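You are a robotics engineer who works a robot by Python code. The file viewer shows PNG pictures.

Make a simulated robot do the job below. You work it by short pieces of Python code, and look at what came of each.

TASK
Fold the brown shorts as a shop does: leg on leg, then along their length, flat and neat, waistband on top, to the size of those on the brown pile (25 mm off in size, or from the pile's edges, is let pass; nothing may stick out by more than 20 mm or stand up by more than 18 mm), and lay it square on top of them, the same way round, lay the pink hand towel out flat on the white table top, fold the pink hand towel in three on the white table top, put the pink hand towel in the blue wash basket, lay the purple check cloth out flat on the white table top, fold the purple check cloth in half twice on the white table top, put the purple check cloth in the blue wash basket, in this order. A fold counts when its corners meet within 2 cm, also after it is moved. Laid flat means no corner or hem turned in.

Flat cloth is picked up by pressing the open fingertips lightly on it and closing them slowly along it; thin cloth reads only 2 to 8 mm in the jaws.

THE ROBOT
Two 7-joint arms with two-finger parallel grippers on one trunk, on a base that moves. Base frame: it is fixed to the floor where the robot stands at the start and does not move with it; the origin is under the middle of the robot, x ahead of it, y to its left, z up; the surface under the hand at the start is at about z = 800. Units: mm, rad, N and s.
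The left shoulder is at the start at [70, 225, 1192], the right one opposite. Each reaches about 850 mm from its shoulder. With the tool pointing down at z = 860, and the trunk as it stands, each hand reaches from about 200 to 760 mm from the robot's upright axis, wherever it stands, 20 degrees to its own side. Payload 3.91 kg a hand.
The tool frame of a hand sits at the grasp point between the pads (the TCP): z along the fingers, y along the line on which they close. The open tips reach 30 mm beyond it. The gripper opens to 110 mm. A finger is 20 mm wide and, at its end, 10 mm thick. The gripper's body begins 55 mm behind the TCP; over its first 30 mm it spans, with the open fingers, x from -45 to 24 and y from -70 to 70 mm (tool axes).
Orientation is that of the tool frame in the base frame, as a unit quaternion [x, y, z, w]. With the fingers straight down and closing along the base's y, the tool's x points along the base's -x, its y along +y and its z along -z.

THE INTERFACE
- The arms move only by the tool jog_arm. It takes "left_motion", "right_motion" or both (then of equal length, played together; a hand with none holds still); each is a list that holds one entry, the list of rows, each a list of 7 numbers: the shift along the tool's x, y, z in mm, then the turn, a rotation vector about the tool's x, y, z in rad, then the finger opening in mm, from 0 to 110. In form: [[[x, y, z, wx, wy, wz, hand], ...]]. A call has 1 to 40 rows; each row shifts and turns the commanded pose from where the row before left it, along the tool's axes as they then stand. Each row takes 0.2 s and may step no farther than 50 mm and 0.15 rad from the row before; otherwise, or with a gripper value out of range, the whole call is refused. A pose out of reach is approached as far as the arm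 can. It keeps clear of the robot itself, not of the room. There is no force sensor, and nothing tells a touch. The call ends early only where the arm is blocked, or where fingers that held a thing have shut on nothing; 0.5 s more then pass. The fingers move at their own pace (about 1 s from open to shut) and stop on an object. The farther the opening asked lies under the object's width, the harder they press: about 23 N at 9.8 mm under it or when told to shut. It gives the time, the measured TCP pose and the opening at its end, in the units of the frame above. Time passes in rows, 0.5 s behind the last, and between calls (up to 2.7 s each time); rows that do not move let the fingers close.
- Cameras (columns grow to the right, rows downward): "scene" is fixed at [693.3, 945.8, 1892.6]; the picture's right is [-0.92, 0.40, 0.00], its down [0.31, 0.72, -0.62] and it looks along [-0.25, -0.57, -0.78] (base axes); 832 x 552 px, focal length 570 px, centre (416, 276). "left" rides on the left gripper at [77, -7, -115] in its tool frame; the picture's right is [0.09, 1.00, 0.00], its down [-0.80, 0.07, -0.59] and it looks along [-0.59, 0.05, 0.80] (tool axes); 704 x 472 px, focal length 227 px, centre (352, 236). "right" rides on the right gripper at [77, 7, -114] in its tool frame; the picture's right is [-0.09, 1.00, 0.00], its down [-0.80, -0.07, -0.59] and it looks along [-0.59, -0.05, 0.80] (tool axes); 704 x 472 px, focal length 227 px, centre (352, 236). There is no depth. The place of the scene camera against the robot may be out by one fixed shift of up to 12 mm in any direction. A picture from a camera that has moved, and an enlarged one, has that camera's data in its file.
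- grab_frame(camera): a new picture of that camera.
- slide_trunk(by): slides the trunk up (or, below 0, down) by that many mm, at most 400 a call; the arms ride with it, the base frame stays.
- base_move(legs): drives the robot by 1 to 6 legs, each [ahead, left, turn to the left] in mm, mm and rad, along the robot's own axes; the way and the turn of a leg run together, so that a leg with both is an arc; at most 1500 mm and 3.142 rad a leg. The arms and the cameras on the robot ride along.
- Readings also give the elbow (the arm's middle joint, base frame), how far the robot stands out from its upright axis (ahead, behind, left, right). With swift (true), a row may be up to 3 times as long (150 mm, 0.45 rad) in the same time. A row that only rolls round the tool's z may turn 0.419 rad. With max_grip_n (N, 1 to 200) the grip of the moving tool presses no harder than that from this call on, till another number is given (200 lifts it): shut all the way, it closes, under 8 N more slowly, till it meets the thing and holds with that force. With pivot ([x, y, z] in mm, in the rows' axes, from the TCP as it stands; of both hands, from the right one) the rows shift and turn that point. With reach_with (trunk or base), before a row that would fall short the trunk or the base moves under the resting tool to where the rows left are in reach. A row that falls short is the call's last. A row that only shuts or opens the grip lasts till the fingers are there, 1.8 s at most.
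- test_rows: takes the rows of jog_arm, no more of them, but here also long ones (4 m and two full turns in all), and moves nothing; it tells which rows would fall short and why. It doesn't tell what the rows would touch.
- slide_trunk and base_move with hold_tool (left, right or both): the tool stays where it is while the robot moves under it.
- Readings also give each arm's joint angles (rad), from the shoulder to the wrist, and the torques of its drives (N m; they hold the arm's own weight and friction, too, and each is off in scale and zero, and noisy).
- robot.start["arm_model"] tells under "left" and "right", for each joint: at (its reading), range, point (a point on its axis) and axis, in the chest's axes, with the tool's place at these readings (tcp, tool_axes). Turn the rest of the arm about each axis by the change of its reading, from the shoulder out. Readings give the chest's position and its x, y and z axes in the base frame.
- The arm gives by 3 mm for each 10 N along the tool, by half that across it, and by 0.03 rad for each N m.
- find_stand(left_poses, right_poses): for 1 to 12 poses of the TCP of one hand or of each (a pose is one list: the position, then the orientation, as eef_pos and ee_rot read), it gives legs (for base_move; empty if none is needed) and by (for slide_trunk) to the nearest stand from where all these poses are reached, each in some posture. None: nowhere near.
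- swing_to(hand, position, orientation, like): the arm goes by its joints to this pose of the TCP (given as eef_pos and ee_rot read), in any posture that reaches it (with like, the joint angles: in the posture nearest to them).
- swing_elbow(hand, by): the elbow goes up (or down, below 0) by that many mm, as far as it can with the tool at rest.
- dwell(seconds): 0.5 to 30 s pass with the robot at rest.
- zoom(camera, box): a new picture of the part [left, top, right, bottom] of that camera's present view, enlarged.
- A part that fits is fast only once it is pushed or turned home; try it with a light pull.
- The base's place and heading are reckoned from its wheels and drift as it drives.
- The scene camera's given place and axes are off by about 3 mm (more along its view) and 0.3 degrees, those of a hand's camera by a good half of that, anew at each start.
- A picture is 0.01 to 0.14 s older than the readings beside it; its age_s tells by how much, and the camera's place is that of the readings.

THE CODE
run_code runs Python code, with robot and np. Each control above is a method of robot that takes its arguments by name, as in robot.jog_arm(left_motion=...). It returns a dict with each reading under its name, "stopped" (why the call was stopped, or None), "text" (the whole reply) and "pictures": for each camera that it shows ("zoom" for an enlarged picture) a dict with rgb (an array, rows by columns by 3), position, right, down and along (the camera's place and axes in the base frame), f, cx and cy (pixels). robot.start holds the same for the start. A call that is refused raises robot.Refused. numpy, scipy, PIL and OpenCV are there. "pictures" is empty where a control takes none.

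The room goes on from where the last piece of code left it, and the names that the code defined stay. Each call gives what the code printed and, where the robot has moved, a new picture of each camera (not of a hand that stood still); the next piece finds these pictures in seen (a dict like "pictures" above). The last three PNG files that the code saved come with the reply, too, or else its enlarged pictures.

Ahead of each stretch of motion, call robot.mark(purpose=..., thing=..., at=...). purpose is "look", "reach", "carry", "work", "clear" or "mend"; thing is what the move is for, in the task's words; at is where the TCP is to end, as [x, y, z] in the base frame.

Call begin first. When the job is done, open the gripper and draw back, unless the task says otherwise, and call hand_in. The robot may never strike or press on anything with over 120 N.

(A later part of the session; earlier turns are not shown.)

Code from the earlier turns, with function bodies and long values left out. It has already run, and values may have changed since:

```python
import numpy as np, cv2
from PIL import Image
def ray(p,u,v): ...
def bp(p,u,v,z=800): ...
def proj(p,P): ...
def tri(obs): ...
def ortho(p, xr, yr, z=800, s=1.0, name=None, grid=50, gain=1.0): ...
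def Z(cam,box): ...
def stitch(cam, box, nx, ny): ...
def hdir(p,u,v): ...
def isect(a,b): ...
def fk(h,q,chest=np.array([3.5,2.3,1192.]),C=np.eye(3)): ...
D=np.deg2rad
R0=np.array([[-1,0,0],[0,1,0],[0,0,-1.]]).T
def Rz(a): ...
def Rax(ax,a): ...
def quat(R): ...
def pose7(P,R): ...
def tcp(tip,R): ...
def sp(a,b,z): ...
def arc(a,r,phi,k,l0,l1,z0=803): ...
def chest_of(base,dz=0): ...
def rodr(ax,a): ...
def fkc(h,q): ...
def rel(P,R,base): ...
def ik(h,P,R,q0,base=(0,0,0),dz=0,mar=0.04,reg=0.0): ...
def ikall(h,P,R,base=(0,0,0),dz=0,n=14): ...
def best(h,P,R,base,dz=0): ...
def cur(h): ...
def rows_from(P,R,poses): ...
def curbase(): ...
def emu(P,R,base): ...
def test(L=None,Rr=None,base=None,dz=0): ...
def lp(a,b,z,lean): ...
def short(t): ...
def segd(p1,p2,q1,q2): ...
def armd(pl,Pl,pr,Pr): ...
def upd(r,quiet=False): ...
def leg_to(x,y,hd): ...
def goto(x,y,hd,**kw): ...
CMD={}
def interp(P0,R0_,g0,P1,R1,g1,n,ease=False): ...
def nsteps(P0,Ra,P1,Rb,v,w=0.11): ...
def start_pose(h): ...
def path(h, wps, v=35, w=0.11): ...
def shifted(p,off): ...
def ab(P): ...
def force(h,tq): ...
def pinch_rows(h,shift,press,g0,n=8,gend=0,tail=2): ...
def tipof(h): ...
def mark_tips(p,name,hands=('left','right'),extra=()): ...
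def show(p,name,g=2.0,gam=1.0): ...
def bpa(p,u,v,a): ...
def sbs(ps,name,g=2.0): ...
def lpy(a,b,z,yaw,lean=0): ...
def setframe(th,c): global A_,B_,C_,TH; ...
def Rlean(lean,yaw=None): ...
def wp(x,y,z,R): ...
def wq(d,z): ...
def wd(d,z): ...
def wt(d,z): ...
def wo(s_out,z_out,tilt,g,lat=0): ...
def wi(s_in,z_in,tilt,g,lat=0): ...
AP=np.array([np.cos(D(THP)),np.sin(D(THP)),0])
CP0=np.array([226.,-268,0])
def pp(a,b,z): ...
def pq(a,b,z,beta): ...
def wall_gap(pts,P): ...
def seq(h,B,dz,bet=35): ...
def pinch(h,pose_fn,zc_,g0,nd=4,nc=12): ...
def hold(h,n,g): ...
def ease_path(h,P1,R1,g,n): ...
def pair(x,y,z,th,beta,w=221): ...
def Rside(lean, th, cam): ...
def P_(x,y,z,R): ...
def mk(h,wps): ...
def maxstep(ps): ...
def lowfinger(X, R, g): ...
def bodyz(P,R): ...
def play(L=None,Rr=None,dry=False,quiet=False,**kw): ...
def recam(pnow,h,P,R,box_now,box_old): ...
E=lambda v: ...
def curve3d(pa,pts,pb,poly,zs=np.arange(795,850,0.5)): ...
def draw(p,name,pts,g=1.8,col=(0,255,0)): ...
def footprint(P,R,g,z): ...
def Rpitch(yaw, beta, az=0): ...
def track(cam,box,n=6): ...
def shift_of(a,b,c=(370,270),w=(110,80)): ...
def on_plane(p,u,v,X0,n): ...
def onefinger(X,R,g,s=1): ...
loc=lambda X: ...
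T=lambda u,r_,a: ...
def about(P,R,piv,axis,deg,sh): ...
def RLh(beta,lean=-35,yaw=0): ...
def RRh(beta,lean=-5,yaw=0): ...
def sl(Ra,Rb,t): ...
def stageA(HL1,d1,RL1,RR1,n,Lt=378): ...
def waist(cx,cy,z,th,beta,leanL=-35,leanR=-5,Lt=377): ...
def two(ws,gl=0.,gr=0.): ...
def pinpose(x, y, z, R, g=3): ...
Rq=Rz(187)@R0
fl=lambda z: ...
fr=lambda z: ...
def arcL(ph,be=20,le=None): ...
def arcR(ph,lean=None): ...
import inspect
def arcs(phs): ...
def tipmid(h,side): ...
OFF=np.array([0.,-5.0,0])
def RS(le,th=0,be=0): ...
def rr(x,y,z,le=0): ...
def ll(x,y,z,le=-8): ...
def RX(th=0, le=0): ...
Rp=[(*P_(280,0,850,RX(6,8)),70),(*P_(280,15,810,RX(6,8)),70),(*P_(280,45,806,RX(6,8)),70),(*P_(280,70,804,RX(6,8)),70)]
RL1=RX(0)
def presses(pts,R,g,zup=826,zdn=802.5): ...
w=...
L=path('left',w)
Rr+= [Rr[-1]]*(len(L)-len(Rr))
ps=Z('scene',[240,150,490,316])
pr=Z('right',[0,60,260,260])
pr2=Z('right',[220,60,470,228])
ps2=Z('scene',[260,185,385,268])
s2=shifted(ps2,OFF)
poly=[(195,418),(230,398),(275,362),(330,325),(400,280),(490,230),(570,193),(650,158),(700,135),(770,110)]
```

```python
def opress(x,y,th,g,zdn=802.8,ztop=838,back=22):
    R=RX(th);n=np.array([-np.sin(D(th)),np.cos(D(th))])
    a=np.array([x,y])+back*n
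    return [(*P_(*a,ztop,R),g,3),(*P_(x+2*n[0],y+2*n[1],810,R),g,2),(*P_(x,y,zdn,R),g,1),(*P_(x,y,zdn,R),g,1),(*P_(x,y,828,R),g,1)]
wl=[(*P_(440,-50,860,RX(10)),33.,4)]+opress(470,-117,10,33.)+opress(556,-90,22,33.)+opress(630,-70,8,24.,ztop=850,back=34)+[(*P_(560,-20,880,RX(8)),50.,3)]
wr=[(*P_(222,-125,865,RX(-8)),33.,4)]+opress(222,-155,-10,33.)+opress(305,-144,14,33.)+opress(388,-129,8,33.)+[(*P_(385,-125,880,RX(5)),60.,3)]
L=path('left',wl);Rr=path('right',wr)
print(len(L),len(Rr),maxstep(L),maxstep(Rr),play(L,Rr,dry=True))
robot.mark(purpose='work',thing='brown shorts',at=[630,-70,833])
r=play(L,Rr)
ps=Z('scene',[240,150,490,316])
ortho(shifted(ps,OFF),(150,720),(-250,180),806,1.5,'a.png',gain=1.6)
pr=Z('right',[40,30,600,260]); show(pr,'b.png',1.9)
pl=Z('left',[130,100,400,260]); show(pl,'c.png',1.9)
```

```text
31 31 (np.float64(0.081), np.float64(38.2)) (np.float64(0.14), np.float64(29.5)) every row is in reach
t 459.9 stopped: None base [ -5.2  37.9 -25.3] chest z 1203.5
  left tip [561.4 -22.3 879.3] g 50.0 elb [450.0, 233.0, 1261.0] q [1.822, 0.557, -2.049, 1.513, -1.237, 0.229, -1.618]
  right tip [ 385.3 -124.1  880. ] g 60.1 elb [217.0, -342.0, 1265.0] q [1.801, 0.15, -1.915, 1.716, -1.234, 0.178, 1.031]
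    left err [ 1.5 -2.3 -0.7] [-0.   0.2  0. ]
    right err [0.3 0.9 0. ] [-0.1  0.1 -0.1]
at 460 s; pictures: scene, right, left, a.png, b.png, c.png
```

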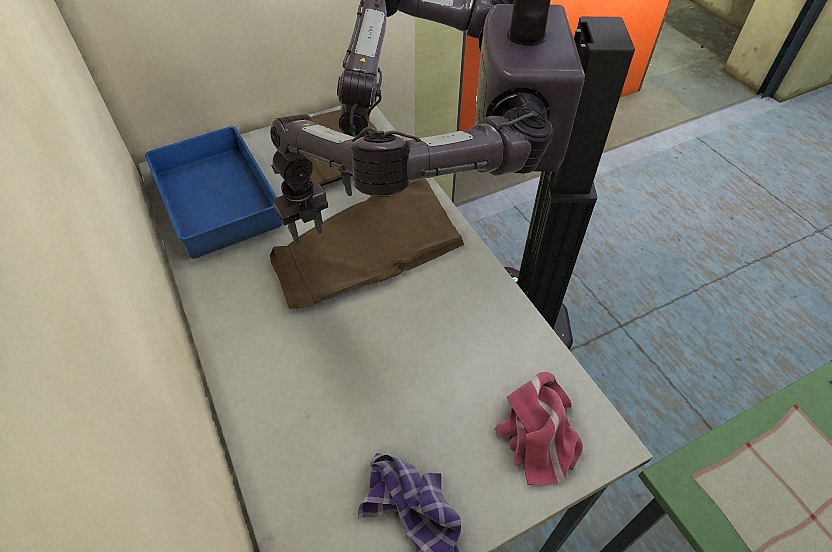

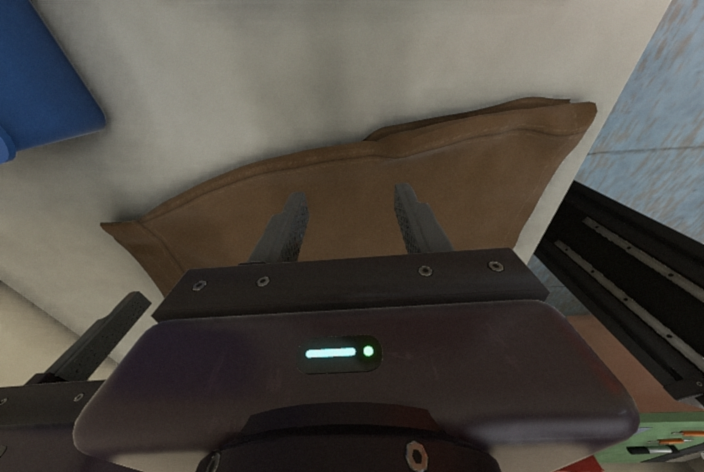

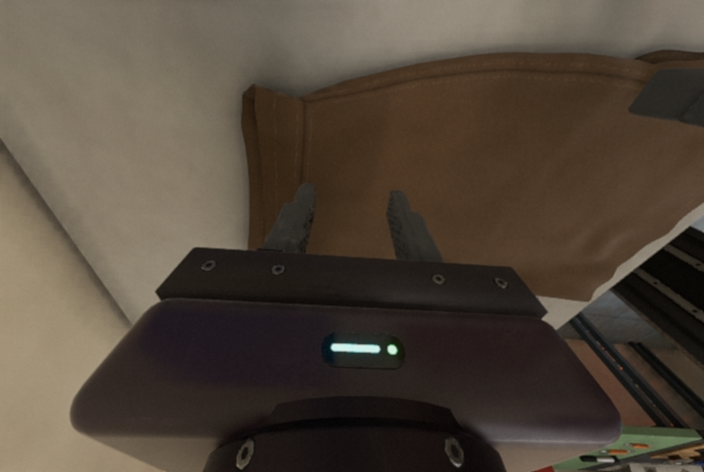

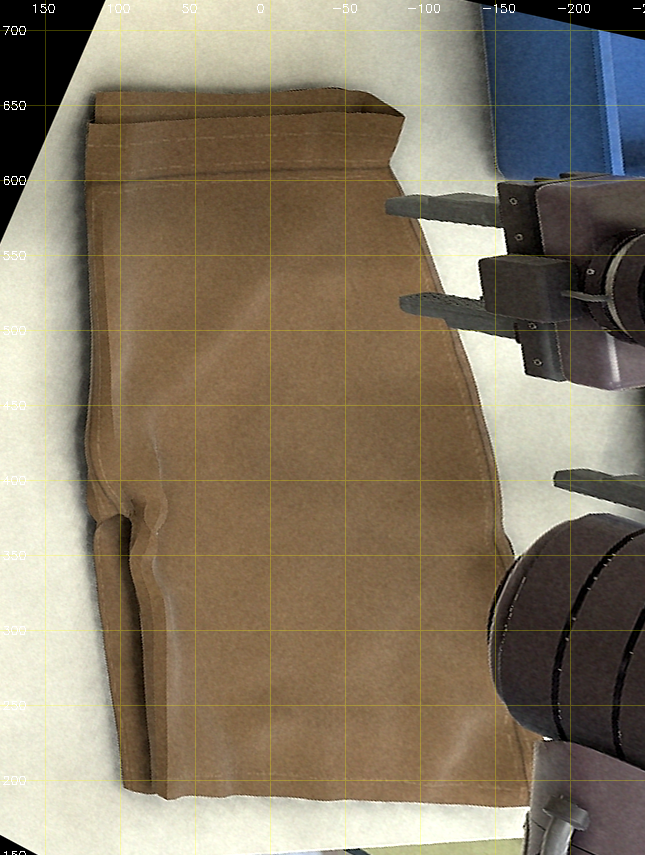

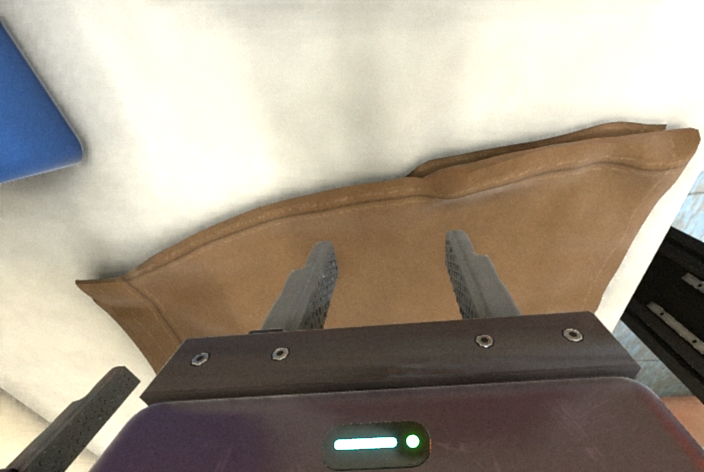

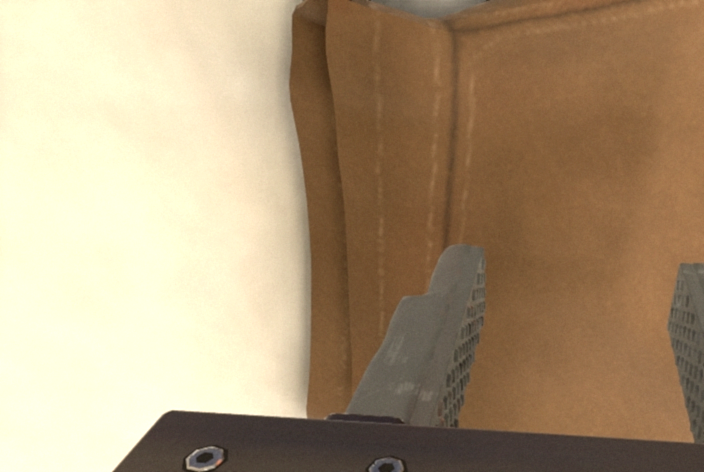

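```python
pl=Z('left',[225,65,335,139]); show(pl,'a.png',2.0)
ps3=Z('scene',[260,235,302,263]); show(ps3,'b.png',2.0); s3=shifted(ps3,OFF)
ps5=Z('scene',[360,220,470,293]); show(ps5,'c.png',1.9); s5=shifted(ps5,OFF)
```

```text
at 460 s; pictures: a.png, b.png, c.png
```

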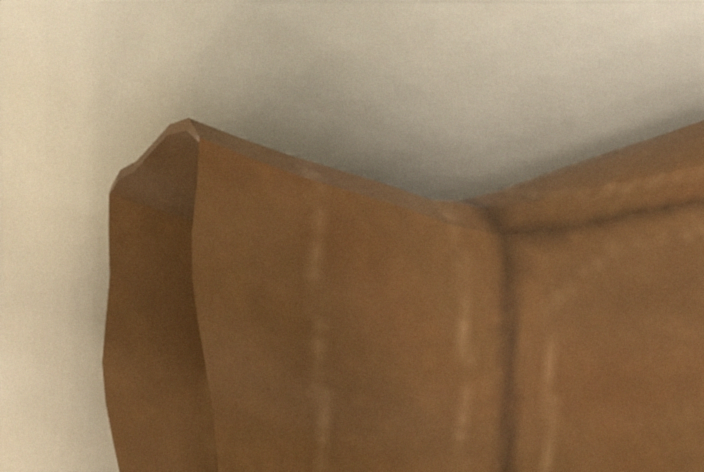

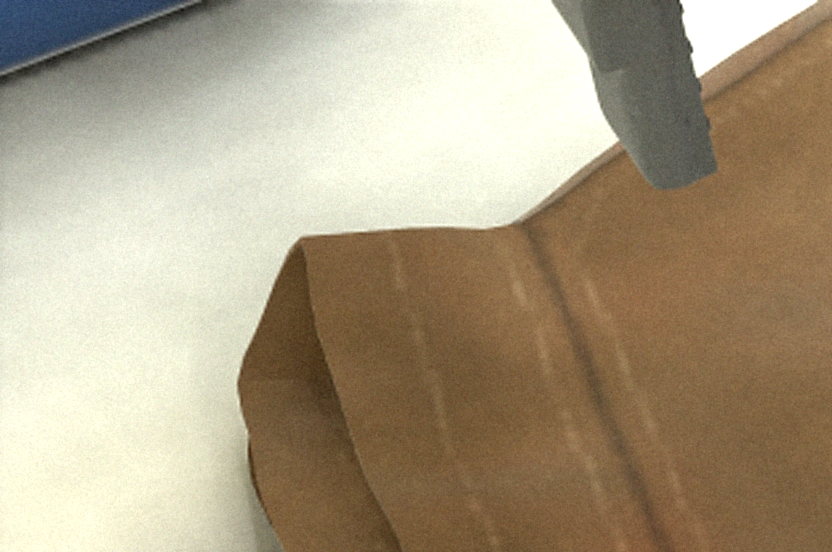

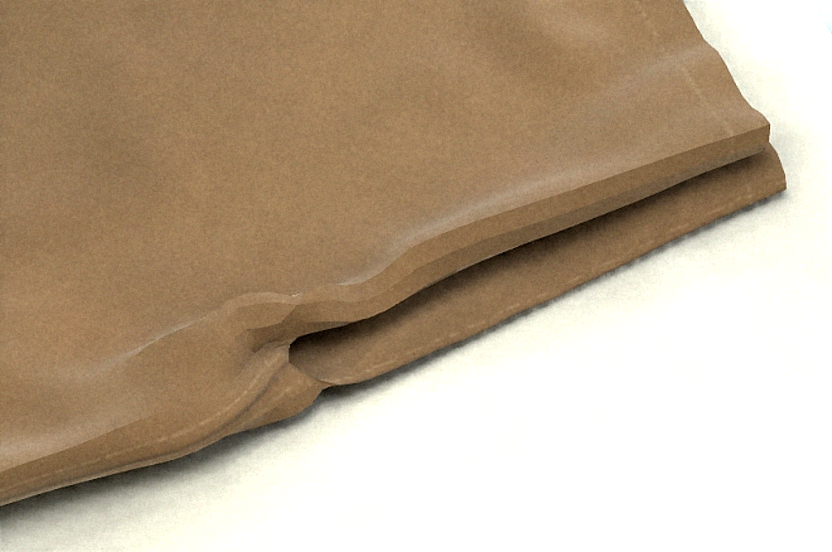

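```python
print('waist corner',tri([(pl,195,130),(s3,303,239)]),'pleat',tri([(pl,110,190),(s3,238,385)]),'band',tri([(pl,505,235),(s3,528,226)]))
pl5=Z('left',[470,180,704,337]); show(pl5,'a.png',2.2)
pr5=Z('right',[480,80,620,260]); show(pr5,'b.png',2.0)
pile=Z('scene',[275,95,405,200]); show(pile,'c.png',1.8)
```

```text
waist corner (array([643.56, -71.3 , 825.13]), [np.float64(1.0), np.float64(1.0)]) pleat (array([659.71, -60.35, 809.27]), [np.float64(0.8), np.float64(0.8)]) band (array([609.52, -67.79, 816.36]), [np.float64(0.6), np.float64(0.6)])
at 460 s; pictures: a.png, b.png, c.png
```

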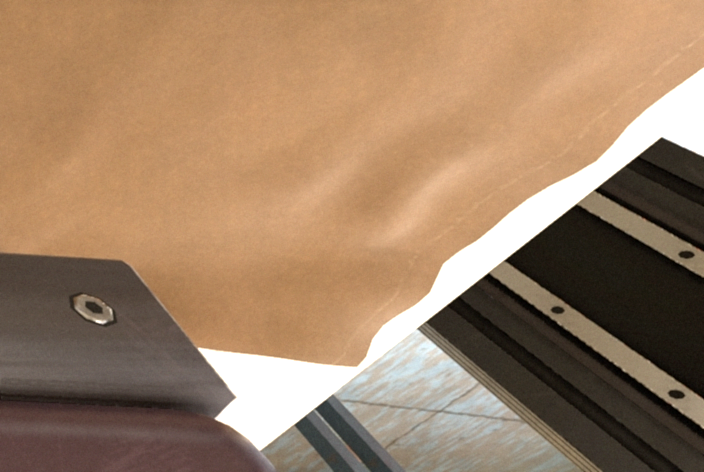

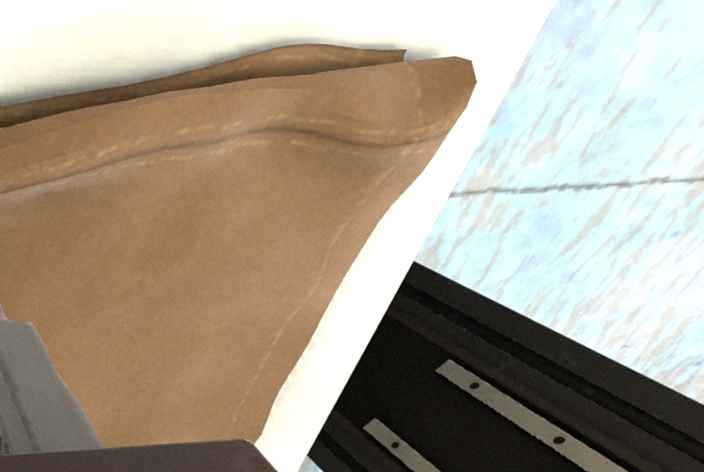

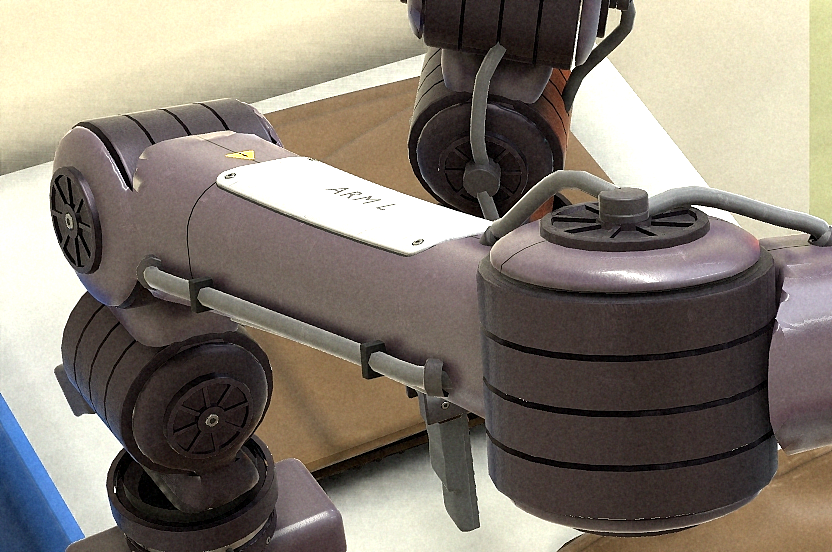

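```python
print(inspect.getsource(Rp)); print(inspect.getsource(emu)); print(CP0,AP)
p0=seen['scene']
def fold_traj(b_l=-42,b_r=-234,yl=76,yr=-116,xf=390):
    Rg=pair(0,0,0,0,0)[0][1]
    out=[[],[]]
    for k,(y,b) in enumerate(((yl,b_l),(yr,b_r))):
        out[k]+=[(*P_(xf,y,870,RX(90)),90),(*P_(xf,y,830,Rg),90),(*P_(xf,y,803,Rg),90),(*P_(xf,y,1075,Rg),0)]
        for a,z,be in [(285,1075,8),(262,1035,14),(215,995,22),(130,920,32),(45,845,42)]:
            out[k].append((*pq(a,b,z,be),0))
    return out
Lq,Rq=fold_traj()
for base in [(-95,-48,-35),(-60,-40,-30),(-60,-80,-25),(-40,-60,-35),(-90,-90,-20)]:
    for dz in (30,85):
        print(base,dz,short(test(Lq,Rq,base=base,dz=dz))[:420].replace('\n',' '))
```

```text
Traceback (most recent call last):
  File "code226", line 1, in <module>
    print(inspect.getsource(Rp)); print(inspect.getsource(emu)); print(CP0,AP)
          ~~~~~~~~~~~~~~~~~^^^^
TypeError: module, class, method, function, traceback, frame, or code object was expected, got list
at 460 s; pictures: none, as the robot has not moved
```

```python
def Rpile(beta,th=4.5): return Rz(th)@Rax(np.array([0,1.,0]),-beta)@Rz(-90)@R0
def pq(a,b,z,beta): R=Rpile(beta);return tcp(pp(a,b,z),R),R
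print(CP0,AP,Rpile(30).round(2),RX(180).round(2))
def fold_traj(b_l=-42,b_r=-234,yl=76,yr=-116,xf=390):
    Rg=Rpile(0,0)
    out=[[],[]]
    for k,(y,b) in enumerate(((yl,b_l),(yr,b_r))):
        out[k]+=[(*P_(xf,y,890,RX(90)),90),(*P_(xf,y,830,Rg),90),(*P_(xf,y,803,Rg),90),(*P_(xf,y,1075,Rg),0)]
        for a,z,be in [(285,1075,8),(262,1035,14),(215,995,22),(130,920,32),(45,845,42)]:
            out[k].append((*pq(a,b,z,be),0))
    return out
Lq,Rq=fold_traj()
for base in [(-95,-48,-35),(-60,-40,-30),(-60,-80,-25),(-40,-60,-35),(-90,-90,-20)]:
    for dz in (30,85):
        print(base,dz,short(test(Lq,Rq,base=base,dz=dz))[:420].replace('\n',' '))
```

```text
[ 226. -268.    0.] [1.   0.08 0.  ] [[-0.08  0.86  0.5 ]
 [ 1.    0.07  0.04]
 [-0.    0.5  -0.87]] [[-0.  1.  0.]
 [ 1.  0.  0.]
 [ 0.  0. -1.]]
(-95, -48, -35) 30 left hand would fall short: row 5, 6, 7, 8, 9 (row 5: the arm would meet the other arm; short by 153.0 mm and 0.052 rad; the last pose is in reach with the trunk moved by 100.0 mm) right hand would fall short: row 1, 2, 3, 4, 5, 6 (row 1: the arm would meet the robot's body; short by 67.0 mm and 0.541 rad; another posture of the arm reaches the last pose)
(-95, -48, -35) 85 left hand would fall short: row 5, 6, 7, 8, 9 (row 5: the arm would meet the other arm; short by 170.0 mm and 0.07 rad; the last pose is in reach with the trunk moved by 50.0 mm) right hand would fall short: row 1, 2, 3, 4, 5, 6 (row 1: the arm would meet the robot's body; short by 72.0 mm and 0.559 rad; another posture of the arm reaches the last pose)
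(-60, -40, -30) 30 left hand would fall short: row 4, 5, 9 (row 4: joint 3, 5 at its end ; short by 111.0 mm and 0.0 rad; another posture of the arm reaches the last pose) right hand would fall short: row 3, 5, 9 (row 3: the arm would meet the robot's body; short by 18.0 mm and 0.0 rad; another posture of the arm reaches the last pose)
(-60, -40, -30) 85 left hand would fall short: row 4, 9 (row 4: joint 3, 5 at its end ; short by 56.0 mm and 0.0 rad; another posture of the arm reaches the last pose) right hand would fall short: row 2, 3, 5, 9 (row 2: the arm would meet the robot's body; short by 3.0 mm and 0.087 rad; another posture of the arm reaches the last pose)
(-60, -80, -25) 30 left hand would fall short: row 4, 9 (row 4: joint 3, 5 at its end ; short by 103.0 mm and 0.0 rad; another posture of the arm reaches the last pose) right hand would fall short: row 5, 9 (row 5: joint 3, 7 at its end ; short by 7.0 mm and 0.0 rad; another posture of the arm reaches the last pose)
(-60, -80, -25) 85 left hand would fall short: row 4, 9 (row 4: joint 3, 5 at its end ; short by 46.0 mm and 0.0 rad; another posture of the arm reaches the last pose) right hand would fall short: row 3, 9 (row 3: the arm would meet the robot's body; short by 25.0 mm and 0.0 rad; another posture of the arm reaches the last pose)
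(-40, -60, -35) 30 left hand would fall short: row 5, 6, 7, 8, 9 (row 5: joint 2, 5 at its end ; short by 96.0 mm and 0.035 rad; the last pose is in reach with the trunk moved by 50.0 mm) right hand would fall short: row 1, 2, 3, 4, 5, 9 (row 1: the arm would meet the robot's body; short by 30.0 mm and 0.262 rad; another posture of the arm reaches the last pose)
(-40, -60, -35) 85 left hand would fall short: row 5, 6, 7, 8, 9 (row 5: joint 1, 2, 5 at its end ; short by 82.0 mm and 0.035 rad; another posture of the arm reaches the last pose) right hand would fall short: row 1, 2, 3, 4, 5, 9 (row 1: the arm would meet the robot's body; short by 46.0 mm and 0.384 rad; another posture of the arm reaches the last pose)
(-90, -90, -20) 30 left hand would fall short: row 9 (row 9: the arm would meet the robot's body; short by 96.0 mm and 0.14 rad; another posture of the arm reaches the last pose) right hand would fall short: row 5, 9 (row 5: joint 3 at its end ; short by 24.0 mm and 0.0 rad; another posture of the arm reaches the last pose)
(-90, -90, -20) 85 left hand would fall short: row 9 (row 9: the arm would meet the robot's body; short by 98.0 mm and 0.157 rad; another posture of the arm reaches the last pose) right hand would fall short: row 3, 9 (row 3: the arm would meet the robot's body; short by 27.0 mm and 0.0 rad; another posture of the arm reaches the last pose)
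at 460 s; pictures: scene
```

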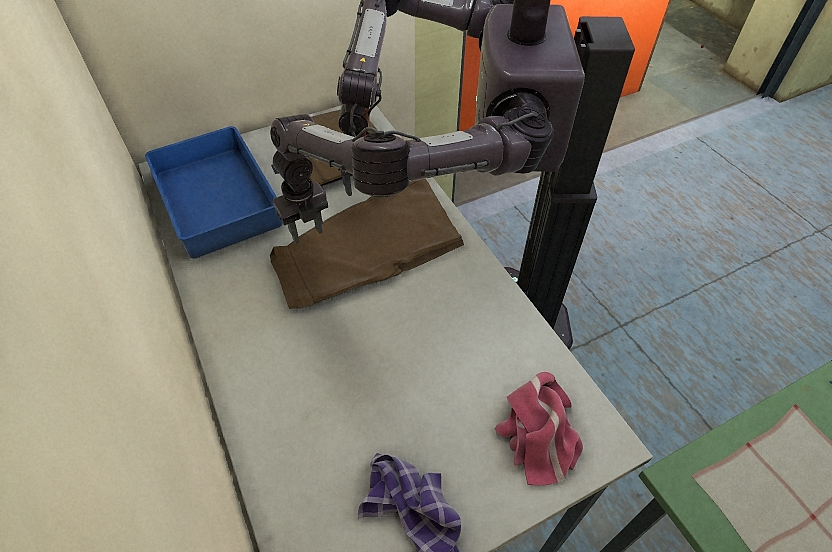

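```python
import re
def relpose(x,y,z,Rrel,dz=0):
    cb=curbase();C=Rz(cb[2]);R=C@Rrel
    return tcp(C@np.array([x,y,z+dz])+np.array([cb[0],cb[1],0]),R),R
def fails(t):
    out={}
    for h in ('left','right'):
        m=re.search(h+r' hand would fall short: row ([\d, ]+) \(row \d+: ([^;]*); short by ([\d.]+)',t)
        if m: out[h]=(m.group(1),m.group(2).replace('the arm would meet','meet'),m.group(3))
    if 'REFUSED' in t: return t
    return out
def testb(L,Rr,base,dz,nl=None,nr=None):
    nl=nl or [(*relpose(450,260,930,RS(0,0),dz),40,None)]
    nr=nr or [(*relpose(450,-120,930,RS(0,0),dz),40,None)]
    return fails(test(nl+L if L else None,nr+Rr if Rr else None,base=base,dz=dz))
def fold_traj(b_l=-42,b_r=-234,yl=76,yr=-116,xf=390,bl=14,be_end=36):
    Rg=Rpile(0,0); out=[[],[]]
    for k,(y,b) in enumerate(((yl,b_l),(yr,b_r))):
        out[k]+=[(*P_(xf,y,840,Rg),90),(*P_(xf,y,803,Rg),90),(*P_(xf+25,y,950,Rpile(bl/3,1)),0),(*P_(xf+70,y-60,1070,Rpile(bl,2)),0)]
        for a,z,be in [(285,1072,bl+4),(262,1035,bl+6),(215,995,24),(130,920,32),(45,845,be_end)]:
            out[k].append((*pq(a,b,z,be),0))
    return out
Lq,Rq=fold_traj()
for base in [(-95,-48,-35),(-95,-60,-28),(-70,-70,-28),(-100,-80,-25),(-70,-100,-25),(-110,-110,-20),(-80,-130,-20)]:
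    for dz in (50,90):
        print(base,dz,testb(Lq,Rq,base,dz))
```

```text
(-95, -48, -35) 50 {'left': ('6, 7, 8, 9, 10', 'joint 2, 5 at its end (1 is at the shoulder)', '103.0'), 'right': ('2, 3, 4, 5, 6', "meet the robot's body", '78.0')}
(-95, -48, -35) 90 {'right': ('2, 3, 4, 5, 6', "meet the robot's body", '83.0')}
(-95, -60, -28) 50 {'left': ('10', "meet the robot's body", '37.0'), 'right': ('2, 3, 4, 5', "meet the robot's body", '35.0')}
(-95, -60, -28) 90 {'left': ('10', "meet the robot's body", '29.0'), 'right': ('2, 3, 4', "meet the robot's body", '41.0')}
(-70, -70, -28) 50 {'left': ('10', "meet the robot's body", '58.0'), 'right': ('2, 3, 4', "meet the robot's body", '23.0')}
(-70, -70, -28) 90 {'left': ('10', "meet the robot's body", '55.0'), 'right': ('2, 3, 4', "meet the robot's body", '31.0')}
(-100, -80, -25) 50 {'left': ('10', "meet the robot's body", '36.0'), 'right': ('2, 3, 4', "meet the robot's body", '31.0')}
(-100, -80, -25) 90 {'left': ('10', "meet the robot's body", '19.0'), 'right': ('2, 3, 4', "meet the robot's body", '41.0')}
(-70, -100, -25) 50 {'left': ('10', "meet the robot's body", '38.0'), 'right': ('2, 3, 4', "meet the robot's body", '29.0')}
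(-70, -100, -25) 90 {'left': ('10', "meet the robot's body", '38.0'), 'right': ('2, 3, 4', "meet the robot's body", '33.0')}
(-110, -110, -20) 50 {'left': ('10', "meet the robot's body", '18.0'), 'right': ('2, 3, 4', "meet the robot's body", '29.0')}
(-110, -110, -20) 90 {'left': ('10', "meet the robot's body", '10.0'), 'right': ('2, 3, 4', "meet the robot's body", '38.0')}
(-80, -130, -20) 50 {'left': ('10', "meet the robot's body", '36.0'), 'right': ('2, 3, 4', "meet the robot's body", '25.0')}
(-80, -130, -20) 90 {'left': ('10', "meet the robot's body", '25.0'), 'right': ('2, 3, 4', "meet the robot's body", '34.0')}
at 460 s; pictures: scene
```

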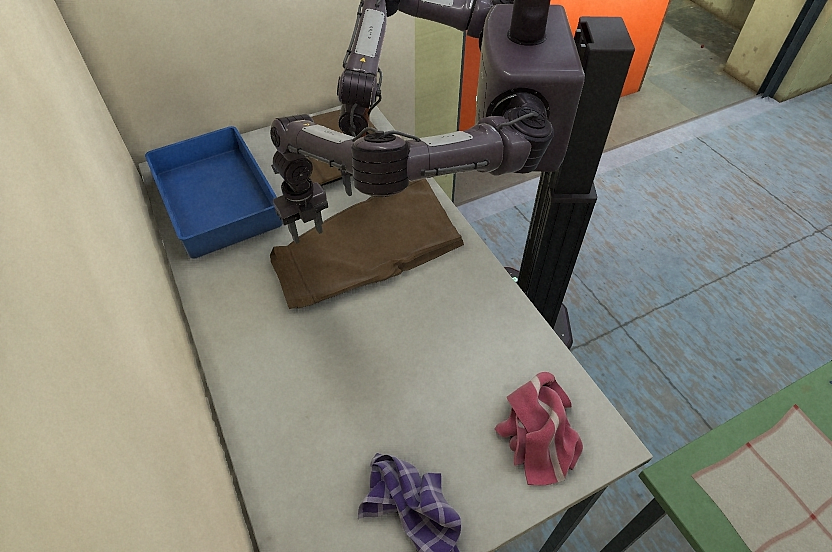

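```python
def carry_by_base(P,R,b1,b2):
    C=Rz(b2[2]-b1[2]);return C@(P-np.array([b1[0],b1[1],0]))+np.array([b2[0],b2[1],0]),C@R
B1=curbase()
def stage1(yl=76,yr=-116,xf=390,dx=60,dy=-30,bl=12,th=6):
    Rg=Rpile(0,0); out=[[],[]]
    for k,y in enumerate((yl,yr)):
        out[k]+=[(*P_(xf,y,900,RX(90)),90),(*P_(xf,y,840,Rg),90),(*P_(xf,y,803,Rg),90),(*P_(xf+15,y,940,Rpile(bl/3,0)),0)]
    a,b=pair(xf+dx,yl+dy,1072,th,bl,yl-yr);out[0].append((*a,0));out[1].append((*b,0))
    return out
for dz in (60,90):
  for dx,dy,bl,th in [(40,0,0,0),(60,-30,12,6),(60,-100,12,10),(90,-100,16,12),(60,-150,16,12),(110,-150,16,14)]:
    Lq,Rq=stage1(dx=dx,dy=dy,bl=bl,th=th)
    print(dz,dx,dy,bl,th,fails(test(Lq,Rq,dz=dz)))
```

```text
60 40 0 0 0 {}
60 60 -30 12 6 {}
60 60 -100 12 10 {}
60 90 -100 16 12 {}
60 60 -150 16 12 {}
60 110 -150 16 14 {}
90 40 0 0 0 {}
90 60 -30 12 6 {}
90 60 -100 12 10 {}
90 90 -100 16 12 {}
90 60 -150 16 12 {}
90 110 -150 16 14 {}
at 460 s; pictures: scene
```

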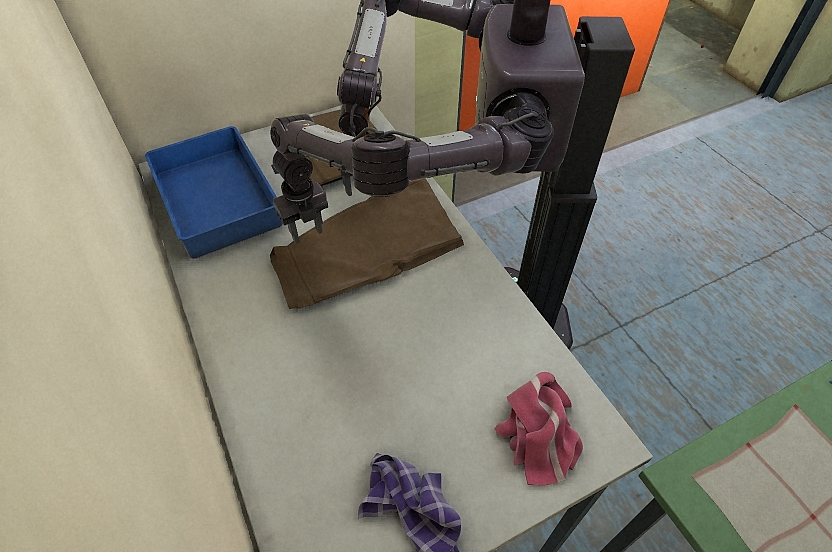

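```python
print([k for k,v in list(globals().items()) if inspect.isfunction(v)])
def lay(b_l=-42,b_r=-234,bl=10,be_end=36,aend=45):
    out=[[],[]]
    for k,b in enumerate((b_l,b_r)):
        for a,z,be in [(285,1072,bl),(262,1035,bl+3),(215,995,bl+8),(130,920,max(be_end-8,bl+8)),(aend,845,be_end)]:
            out[k].append((*pq(a,b,z,be),0))
    return out
Ls,Rs=stage1(dx=60,dy=-60,bl=6,th=10)
Ls=[(*x,None) for x in Ls];Rs=[(*x,None) for x in Rs]
for base in [(-95,-48,-35),(-110,-48,-35),(-120,-60,-32),(-130,-70,-30),(-110,-30,-40)]:
    for bl,be in ((10,36),(18,36),(18,46)):
        Lq,Rq=lay(bl=bl,be_end=be)
        print(base,bl,be,fails(test([(P-np.array([0,0,0]),R,g,b) for P,R,g,b in Ls]+Lq,Rs+Rq,base=base,dz=90)))
```

```text
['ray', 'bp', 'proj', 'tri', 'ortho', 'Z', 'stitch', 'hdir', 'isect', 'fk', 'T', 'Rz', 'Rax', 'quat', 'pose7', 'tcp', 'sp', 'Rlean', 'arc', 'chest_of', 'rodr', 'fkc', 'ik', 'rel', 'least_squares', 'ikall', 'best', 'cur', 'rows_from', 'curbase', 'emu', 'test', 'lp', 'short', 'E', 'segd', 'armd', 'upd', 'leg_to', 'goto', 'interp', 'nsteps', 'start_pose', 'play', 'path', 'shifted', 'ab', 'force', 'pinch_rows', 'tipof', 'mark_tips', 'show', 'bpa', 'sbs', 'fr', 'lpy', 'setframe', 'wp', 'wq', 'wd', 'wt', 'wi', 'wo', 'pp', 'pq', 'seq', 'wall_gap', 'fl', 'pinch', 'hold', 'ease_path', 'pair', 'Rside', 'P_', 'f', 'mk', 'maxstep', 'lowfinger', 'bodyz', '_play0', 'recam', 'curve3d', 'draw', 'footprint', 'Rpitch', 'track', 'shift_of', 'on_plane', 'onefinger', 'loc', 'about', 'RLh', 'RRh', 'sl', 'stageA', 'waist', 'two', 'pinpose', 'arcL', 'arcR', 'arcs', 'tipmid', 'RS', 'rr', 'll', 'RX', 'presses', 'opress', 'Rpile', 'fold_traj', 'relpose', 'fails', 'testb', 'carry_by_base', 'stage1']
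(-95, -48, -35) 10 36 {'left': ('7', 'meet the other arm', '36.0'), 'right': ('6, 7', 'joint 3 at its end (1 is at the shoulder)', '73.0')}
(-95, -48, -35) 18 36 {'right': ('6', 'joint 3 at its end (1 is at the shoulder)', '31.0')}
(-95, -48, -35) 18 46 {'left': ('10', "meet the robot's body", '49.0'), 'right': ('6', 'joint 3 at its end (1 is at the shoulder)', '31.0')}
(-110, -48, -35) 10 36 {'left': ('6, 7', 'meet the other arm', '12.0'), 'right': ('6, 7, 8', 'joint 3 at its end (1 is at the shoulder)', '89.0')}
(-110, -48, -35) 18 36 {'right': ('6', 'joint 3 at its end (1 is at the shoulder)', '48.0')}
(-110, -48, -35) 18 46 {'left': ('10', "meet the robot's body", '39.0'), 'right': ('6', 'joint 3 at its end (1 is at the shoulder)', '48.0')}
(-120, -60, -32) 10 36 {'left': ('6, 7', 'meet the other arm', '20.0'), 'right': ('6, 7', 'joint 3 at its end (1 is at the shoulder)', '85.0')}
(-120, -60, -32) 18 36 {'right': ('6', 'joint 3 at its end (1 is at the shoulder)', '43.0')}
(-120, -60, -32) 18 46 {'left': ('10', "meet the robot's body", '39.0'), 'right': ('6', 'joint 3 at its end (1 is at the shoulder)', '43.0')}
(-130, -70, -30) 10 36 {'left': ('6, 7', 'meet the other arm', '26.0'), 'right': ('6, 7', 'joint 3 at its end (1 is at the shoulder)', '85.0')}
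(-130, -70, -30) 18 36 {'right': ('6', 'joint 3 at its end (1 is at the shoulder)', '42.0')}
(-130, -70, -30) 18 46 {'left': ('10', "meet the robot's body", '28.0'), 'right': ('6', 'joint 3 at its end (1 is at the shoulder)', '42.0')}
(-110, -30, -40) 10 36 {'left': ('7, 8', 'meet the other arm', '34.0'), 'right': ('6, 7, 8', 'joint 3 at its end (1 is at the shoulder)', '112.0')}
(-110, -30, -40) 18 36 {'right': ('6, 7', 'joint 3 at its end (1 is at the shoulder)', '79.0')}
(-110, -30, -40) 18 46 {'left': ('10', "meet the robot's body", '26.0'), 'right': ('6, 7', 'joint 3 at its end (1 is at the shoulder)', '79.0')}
at 460 s; pictures: scene
```

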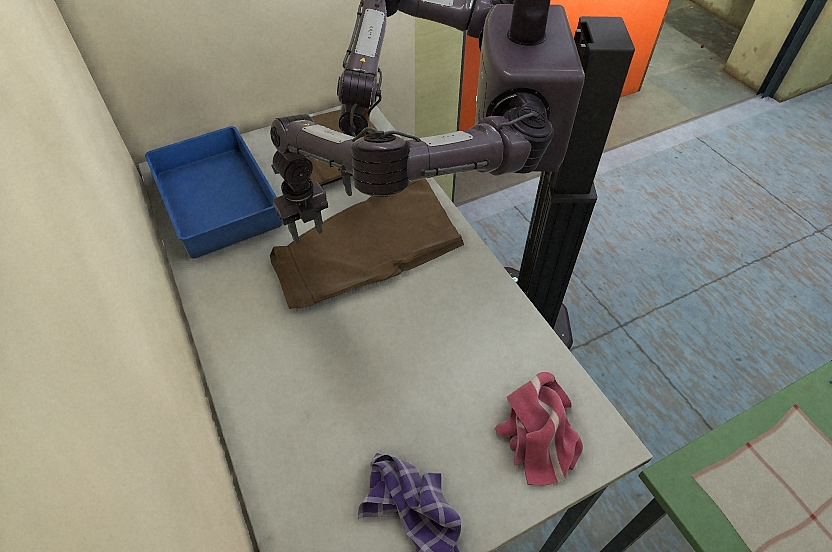

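```python
def lay(b_l=-42,b_r=-234,bl=26,be_end=36,aend=45):
    out=[[],[]]
    for k,b in enumerate((b_l,b_r)):
        for a,z,be in [(268,1072,bl),(245,1035,bl),(195,983,bl+2),(125,922,max(be_end-4,bl+2)),(aend,845,be_end)]:
            out[k].append((*pq(a,b,z,be),0))
    return out
for base in [(-95,-48,-35),(-85,-55,-33)]:
    for dz in (90,110):
      for bl,be in ((22,36),(26,38),(26,41)):
        Lq,Rq=lay(bl=bl,be_end=be)
        print(base,dz,bl,be,fails(test(Ls+Lq,Rs+Rq,base=base,dz=dz)))
Rg=Rpile(0,6)
for dz in (0,90):
    print(fails(test([(*P_(400,60,900,RX(90)),33),(*P_(230,85,830,Rg),33),(*P_(230,85,803,Rg),33),(*P_(310,93,803,Rg),33)],None,dz=dz)))
```

```text
(-95, -48, -35) 90 22 36 {}
(-95, -48, -35) 90 26 38 {}
(-95, -48, -35) 90 26 41 {'left': ('10', "meet the robot's body", '25.0')}
(-95, -48, -35) 110 22 36 {}
(-95, -48, -35) 110 26 38 {}
(-95, -48, -35) 110 26 41 {'left': ('10', "meet the robot's body", '28.0')}
(-85, -55, -33) 90 22 36 {'left': ('10', "meet the robot's body", '7.0')}
(-85, -55, -33) 90 26 38 {'left': ('10', "meet the robot's body", '18.0')}
(-85, -55, -33) 90 26 41 {'left': ('10', "meet the robot's body", '42.0')}
(-85, -55, -33) 110 22 36 {'left': ('10', "meet the robot's body", '9.0')}
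(-85, -55, -33) 110 26 38 {'left': ('10', "meet the robot's body", '19.0')}
(-85, -55, -33) 110 26 41 {'left': ('10', "meet the robot's body", '38.0')}
{'left': ('2', 'joint 4, 5 at its end (1 is at the shoulder)', '72.0')}
{}
at 460 s; pictures: scene
```

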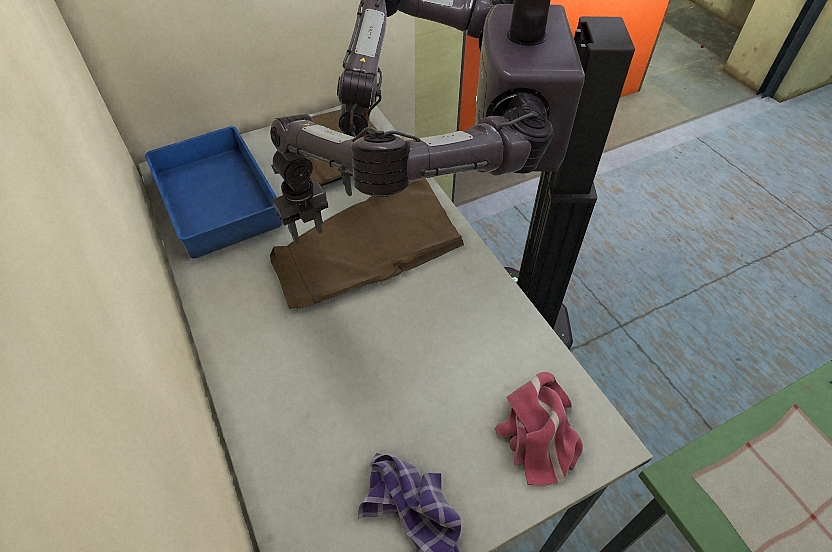

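```python
robot.mark(purpose='reach',thing='brown shorts',at=[390,76,900])
upd(robot.slide_trunk(by=92),True); CMD.clear()
Rg=Rpile(0,0);Rg6=Rpile(0,6)
wl=[(*P_(400,70,915,RX(95)),33.,11),(*P_(232,85,850,Rg6),33.,11)]+presses([(228,86),(312,93)],Rg6,33.,zup=834,zdn=802.3)+[(*P_(390,76,870,Rg),96.,4)]
wr=[(*P_(385,-150,940,RX(92)),70.,11),(*P_(390,-170,900,Rg),96.,11),(*P_(390,-170,900,Rg),96.,10),(*P_(390,-116,870,Rg),96.,6)]
L=path('left',wl);Rr=path('right',wr)
print(len(L),len(Rr),maxstep(L),maxstep(Rr),play(L,Rr,dry=True))
```

```text
38 38 (np.float64(0.144), np.float64(42.2)) (np.float64(0.14), np.float64(10.3)) every row is in reach
at 462 s; pictures: scene, right, left
```

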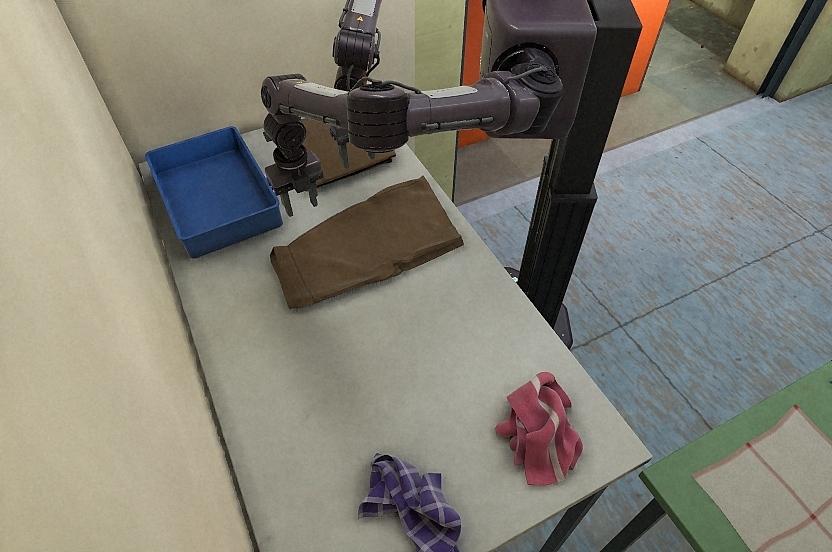

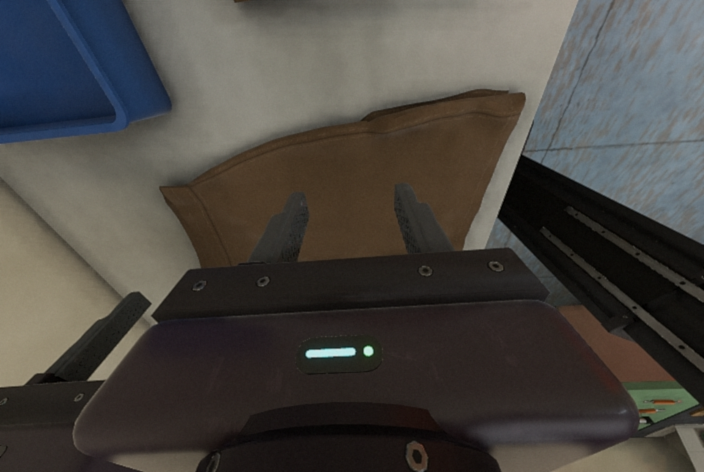

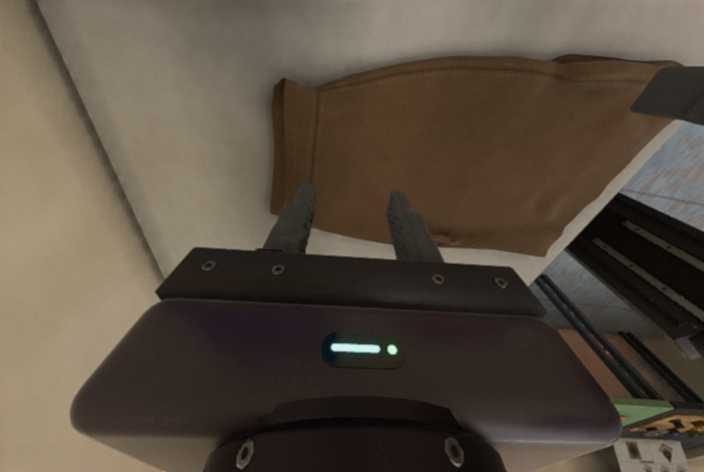

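```python
strip=shifted(Z('scene',[255,165,480,315]),OFF)
a=ortho(strip,(150,700),(-230,170),806,1.4,gain=1.6)
Image.fromarray(a).save('a.png')
wr=[(*P_(385,-135,945,RX(92)),70.,11),(*P_(390,-122,900,Rg),96.,11),(*P_(390,-116,870,Rg),96.,6)]
Rr=path('right',wr);Rr+=[Rr[-1]]*(len(L)-len(Rr))
print(play(L,Rr,dry=True))
robot.mark(purpose='work',thing='brown shorts',at=[312,93,833])
r=play(L,Rr)
show(Z('left',[130,60,580,270]),'b.png',1.8);show(Z('right',[130,60,580,270]),'c.png',1.8)
```

```text
every row is in reach
t 470.3 stopped: None base [ -5.2  37.9 -25.3] chest z 1295.9
  left tip [389.2  75.7 869.9] g 96.5 elb [425.0, 342.0, 1266.0] q [1.452, 0.937, -1.939, 2.138, -1.206, -0.309, 1.597]
  right tip [ 389.1 -116.5  871. ] g 96.1 elb [243.0, -293.0, 1344.0] q [1.775, -0.045, -2.262, 1.6, -0.867, 0.182, -1.941]
    left err [-0.8 -0.3 -0.1] [ 0.  0. -0.]
    right err [-0.9 -0.4  1. ] [-0.2  0.1 -0. ]
at 470 s; pictures: scene, right, left, a.png, b.png, c.png
```

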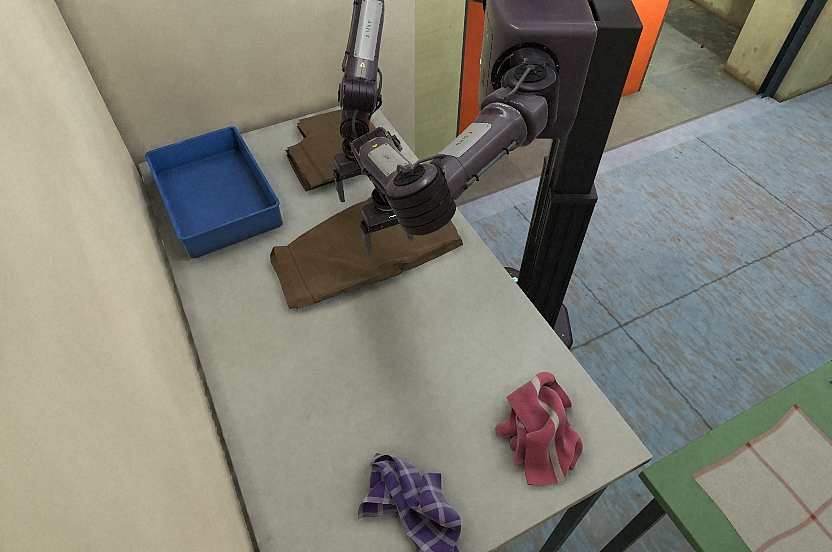

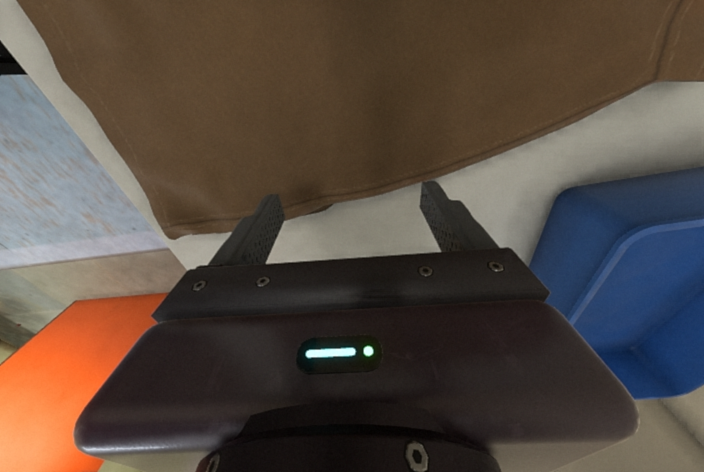

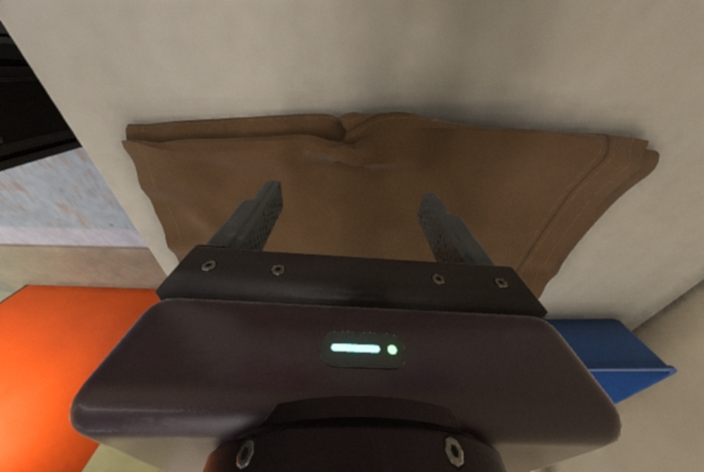

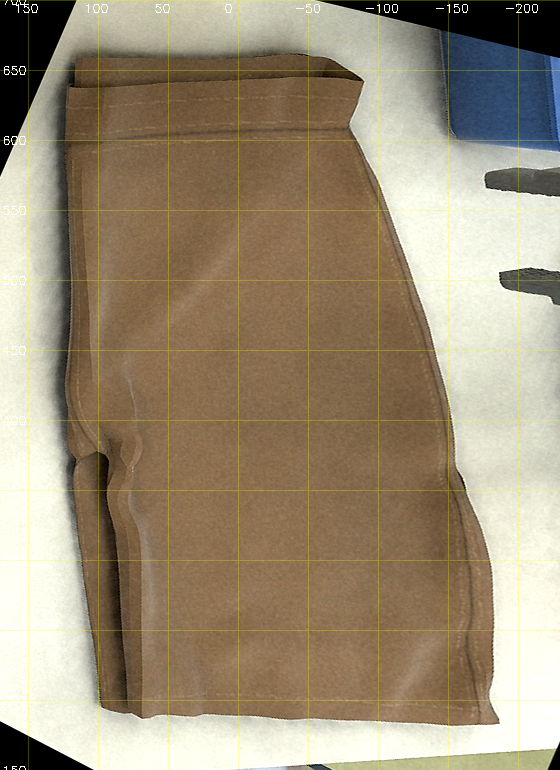

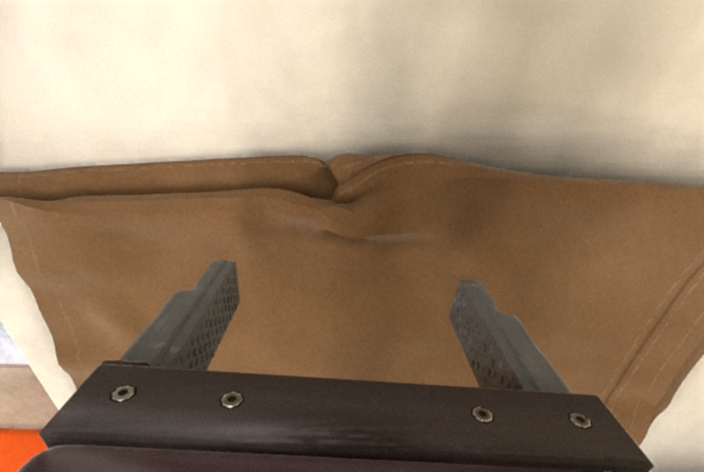

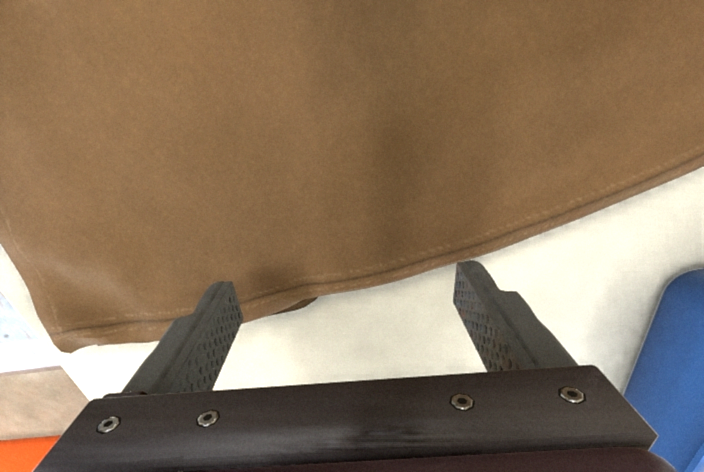

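```python
yl,yr,xf=73.,-116.,390.5
def dn(y):
    w=[(*P_(xf,y,815,Rg),96.,3),(*P_(xf,y,802.2,Rg),96.,2),(*P_(xf,y,802.2,Rg),96.,1)]
    return w+[(*P_(xf,y,802.2,Rg),50.,8)]
L=path('left',dn(yl));Rr=path('right',dn(yr))
print(play(L,Rr,dry=True))
robot.mark(purpose='reach',thing='brown shorts',at=[xf,yl,832])
r=play(L,Rr)
show(Z('left',[220,100,490,281]),'a.png',1.9);show(Z('right',[220,100,490,281]),'b.png',1.9)
show(Z('scene',[330,190,450,290]),'c.png',1.8)
```

```text
every row is in reach
t 475.3 stopped: None base [ -5.2  37.9 -25.3] chest z 1300.7
  left tip [390.2  72.7 804.5] g 50.4 elb [427.0, 325.0, 1237.0] q [1.299, 0.864, -1.993, 1.962, -1.031, -0.396, 1.466]
  right tip [ 390.1 -115.6  804.6] g 50.8 elb [247.0, -291.0, 1281.0] q [1.548, -0.058, -2.269, 1.422, -0.871, 0.066, -2.063]
    left err [-0.3 -0.2  2.3] [-0.2 -0.1 -0. ]
    right err [-0.6  0.3  2.4] [ 0.2 -0.4 -0.2]
at 476 s; pictures: scene, right, left, a.png, b.png, c.png
```

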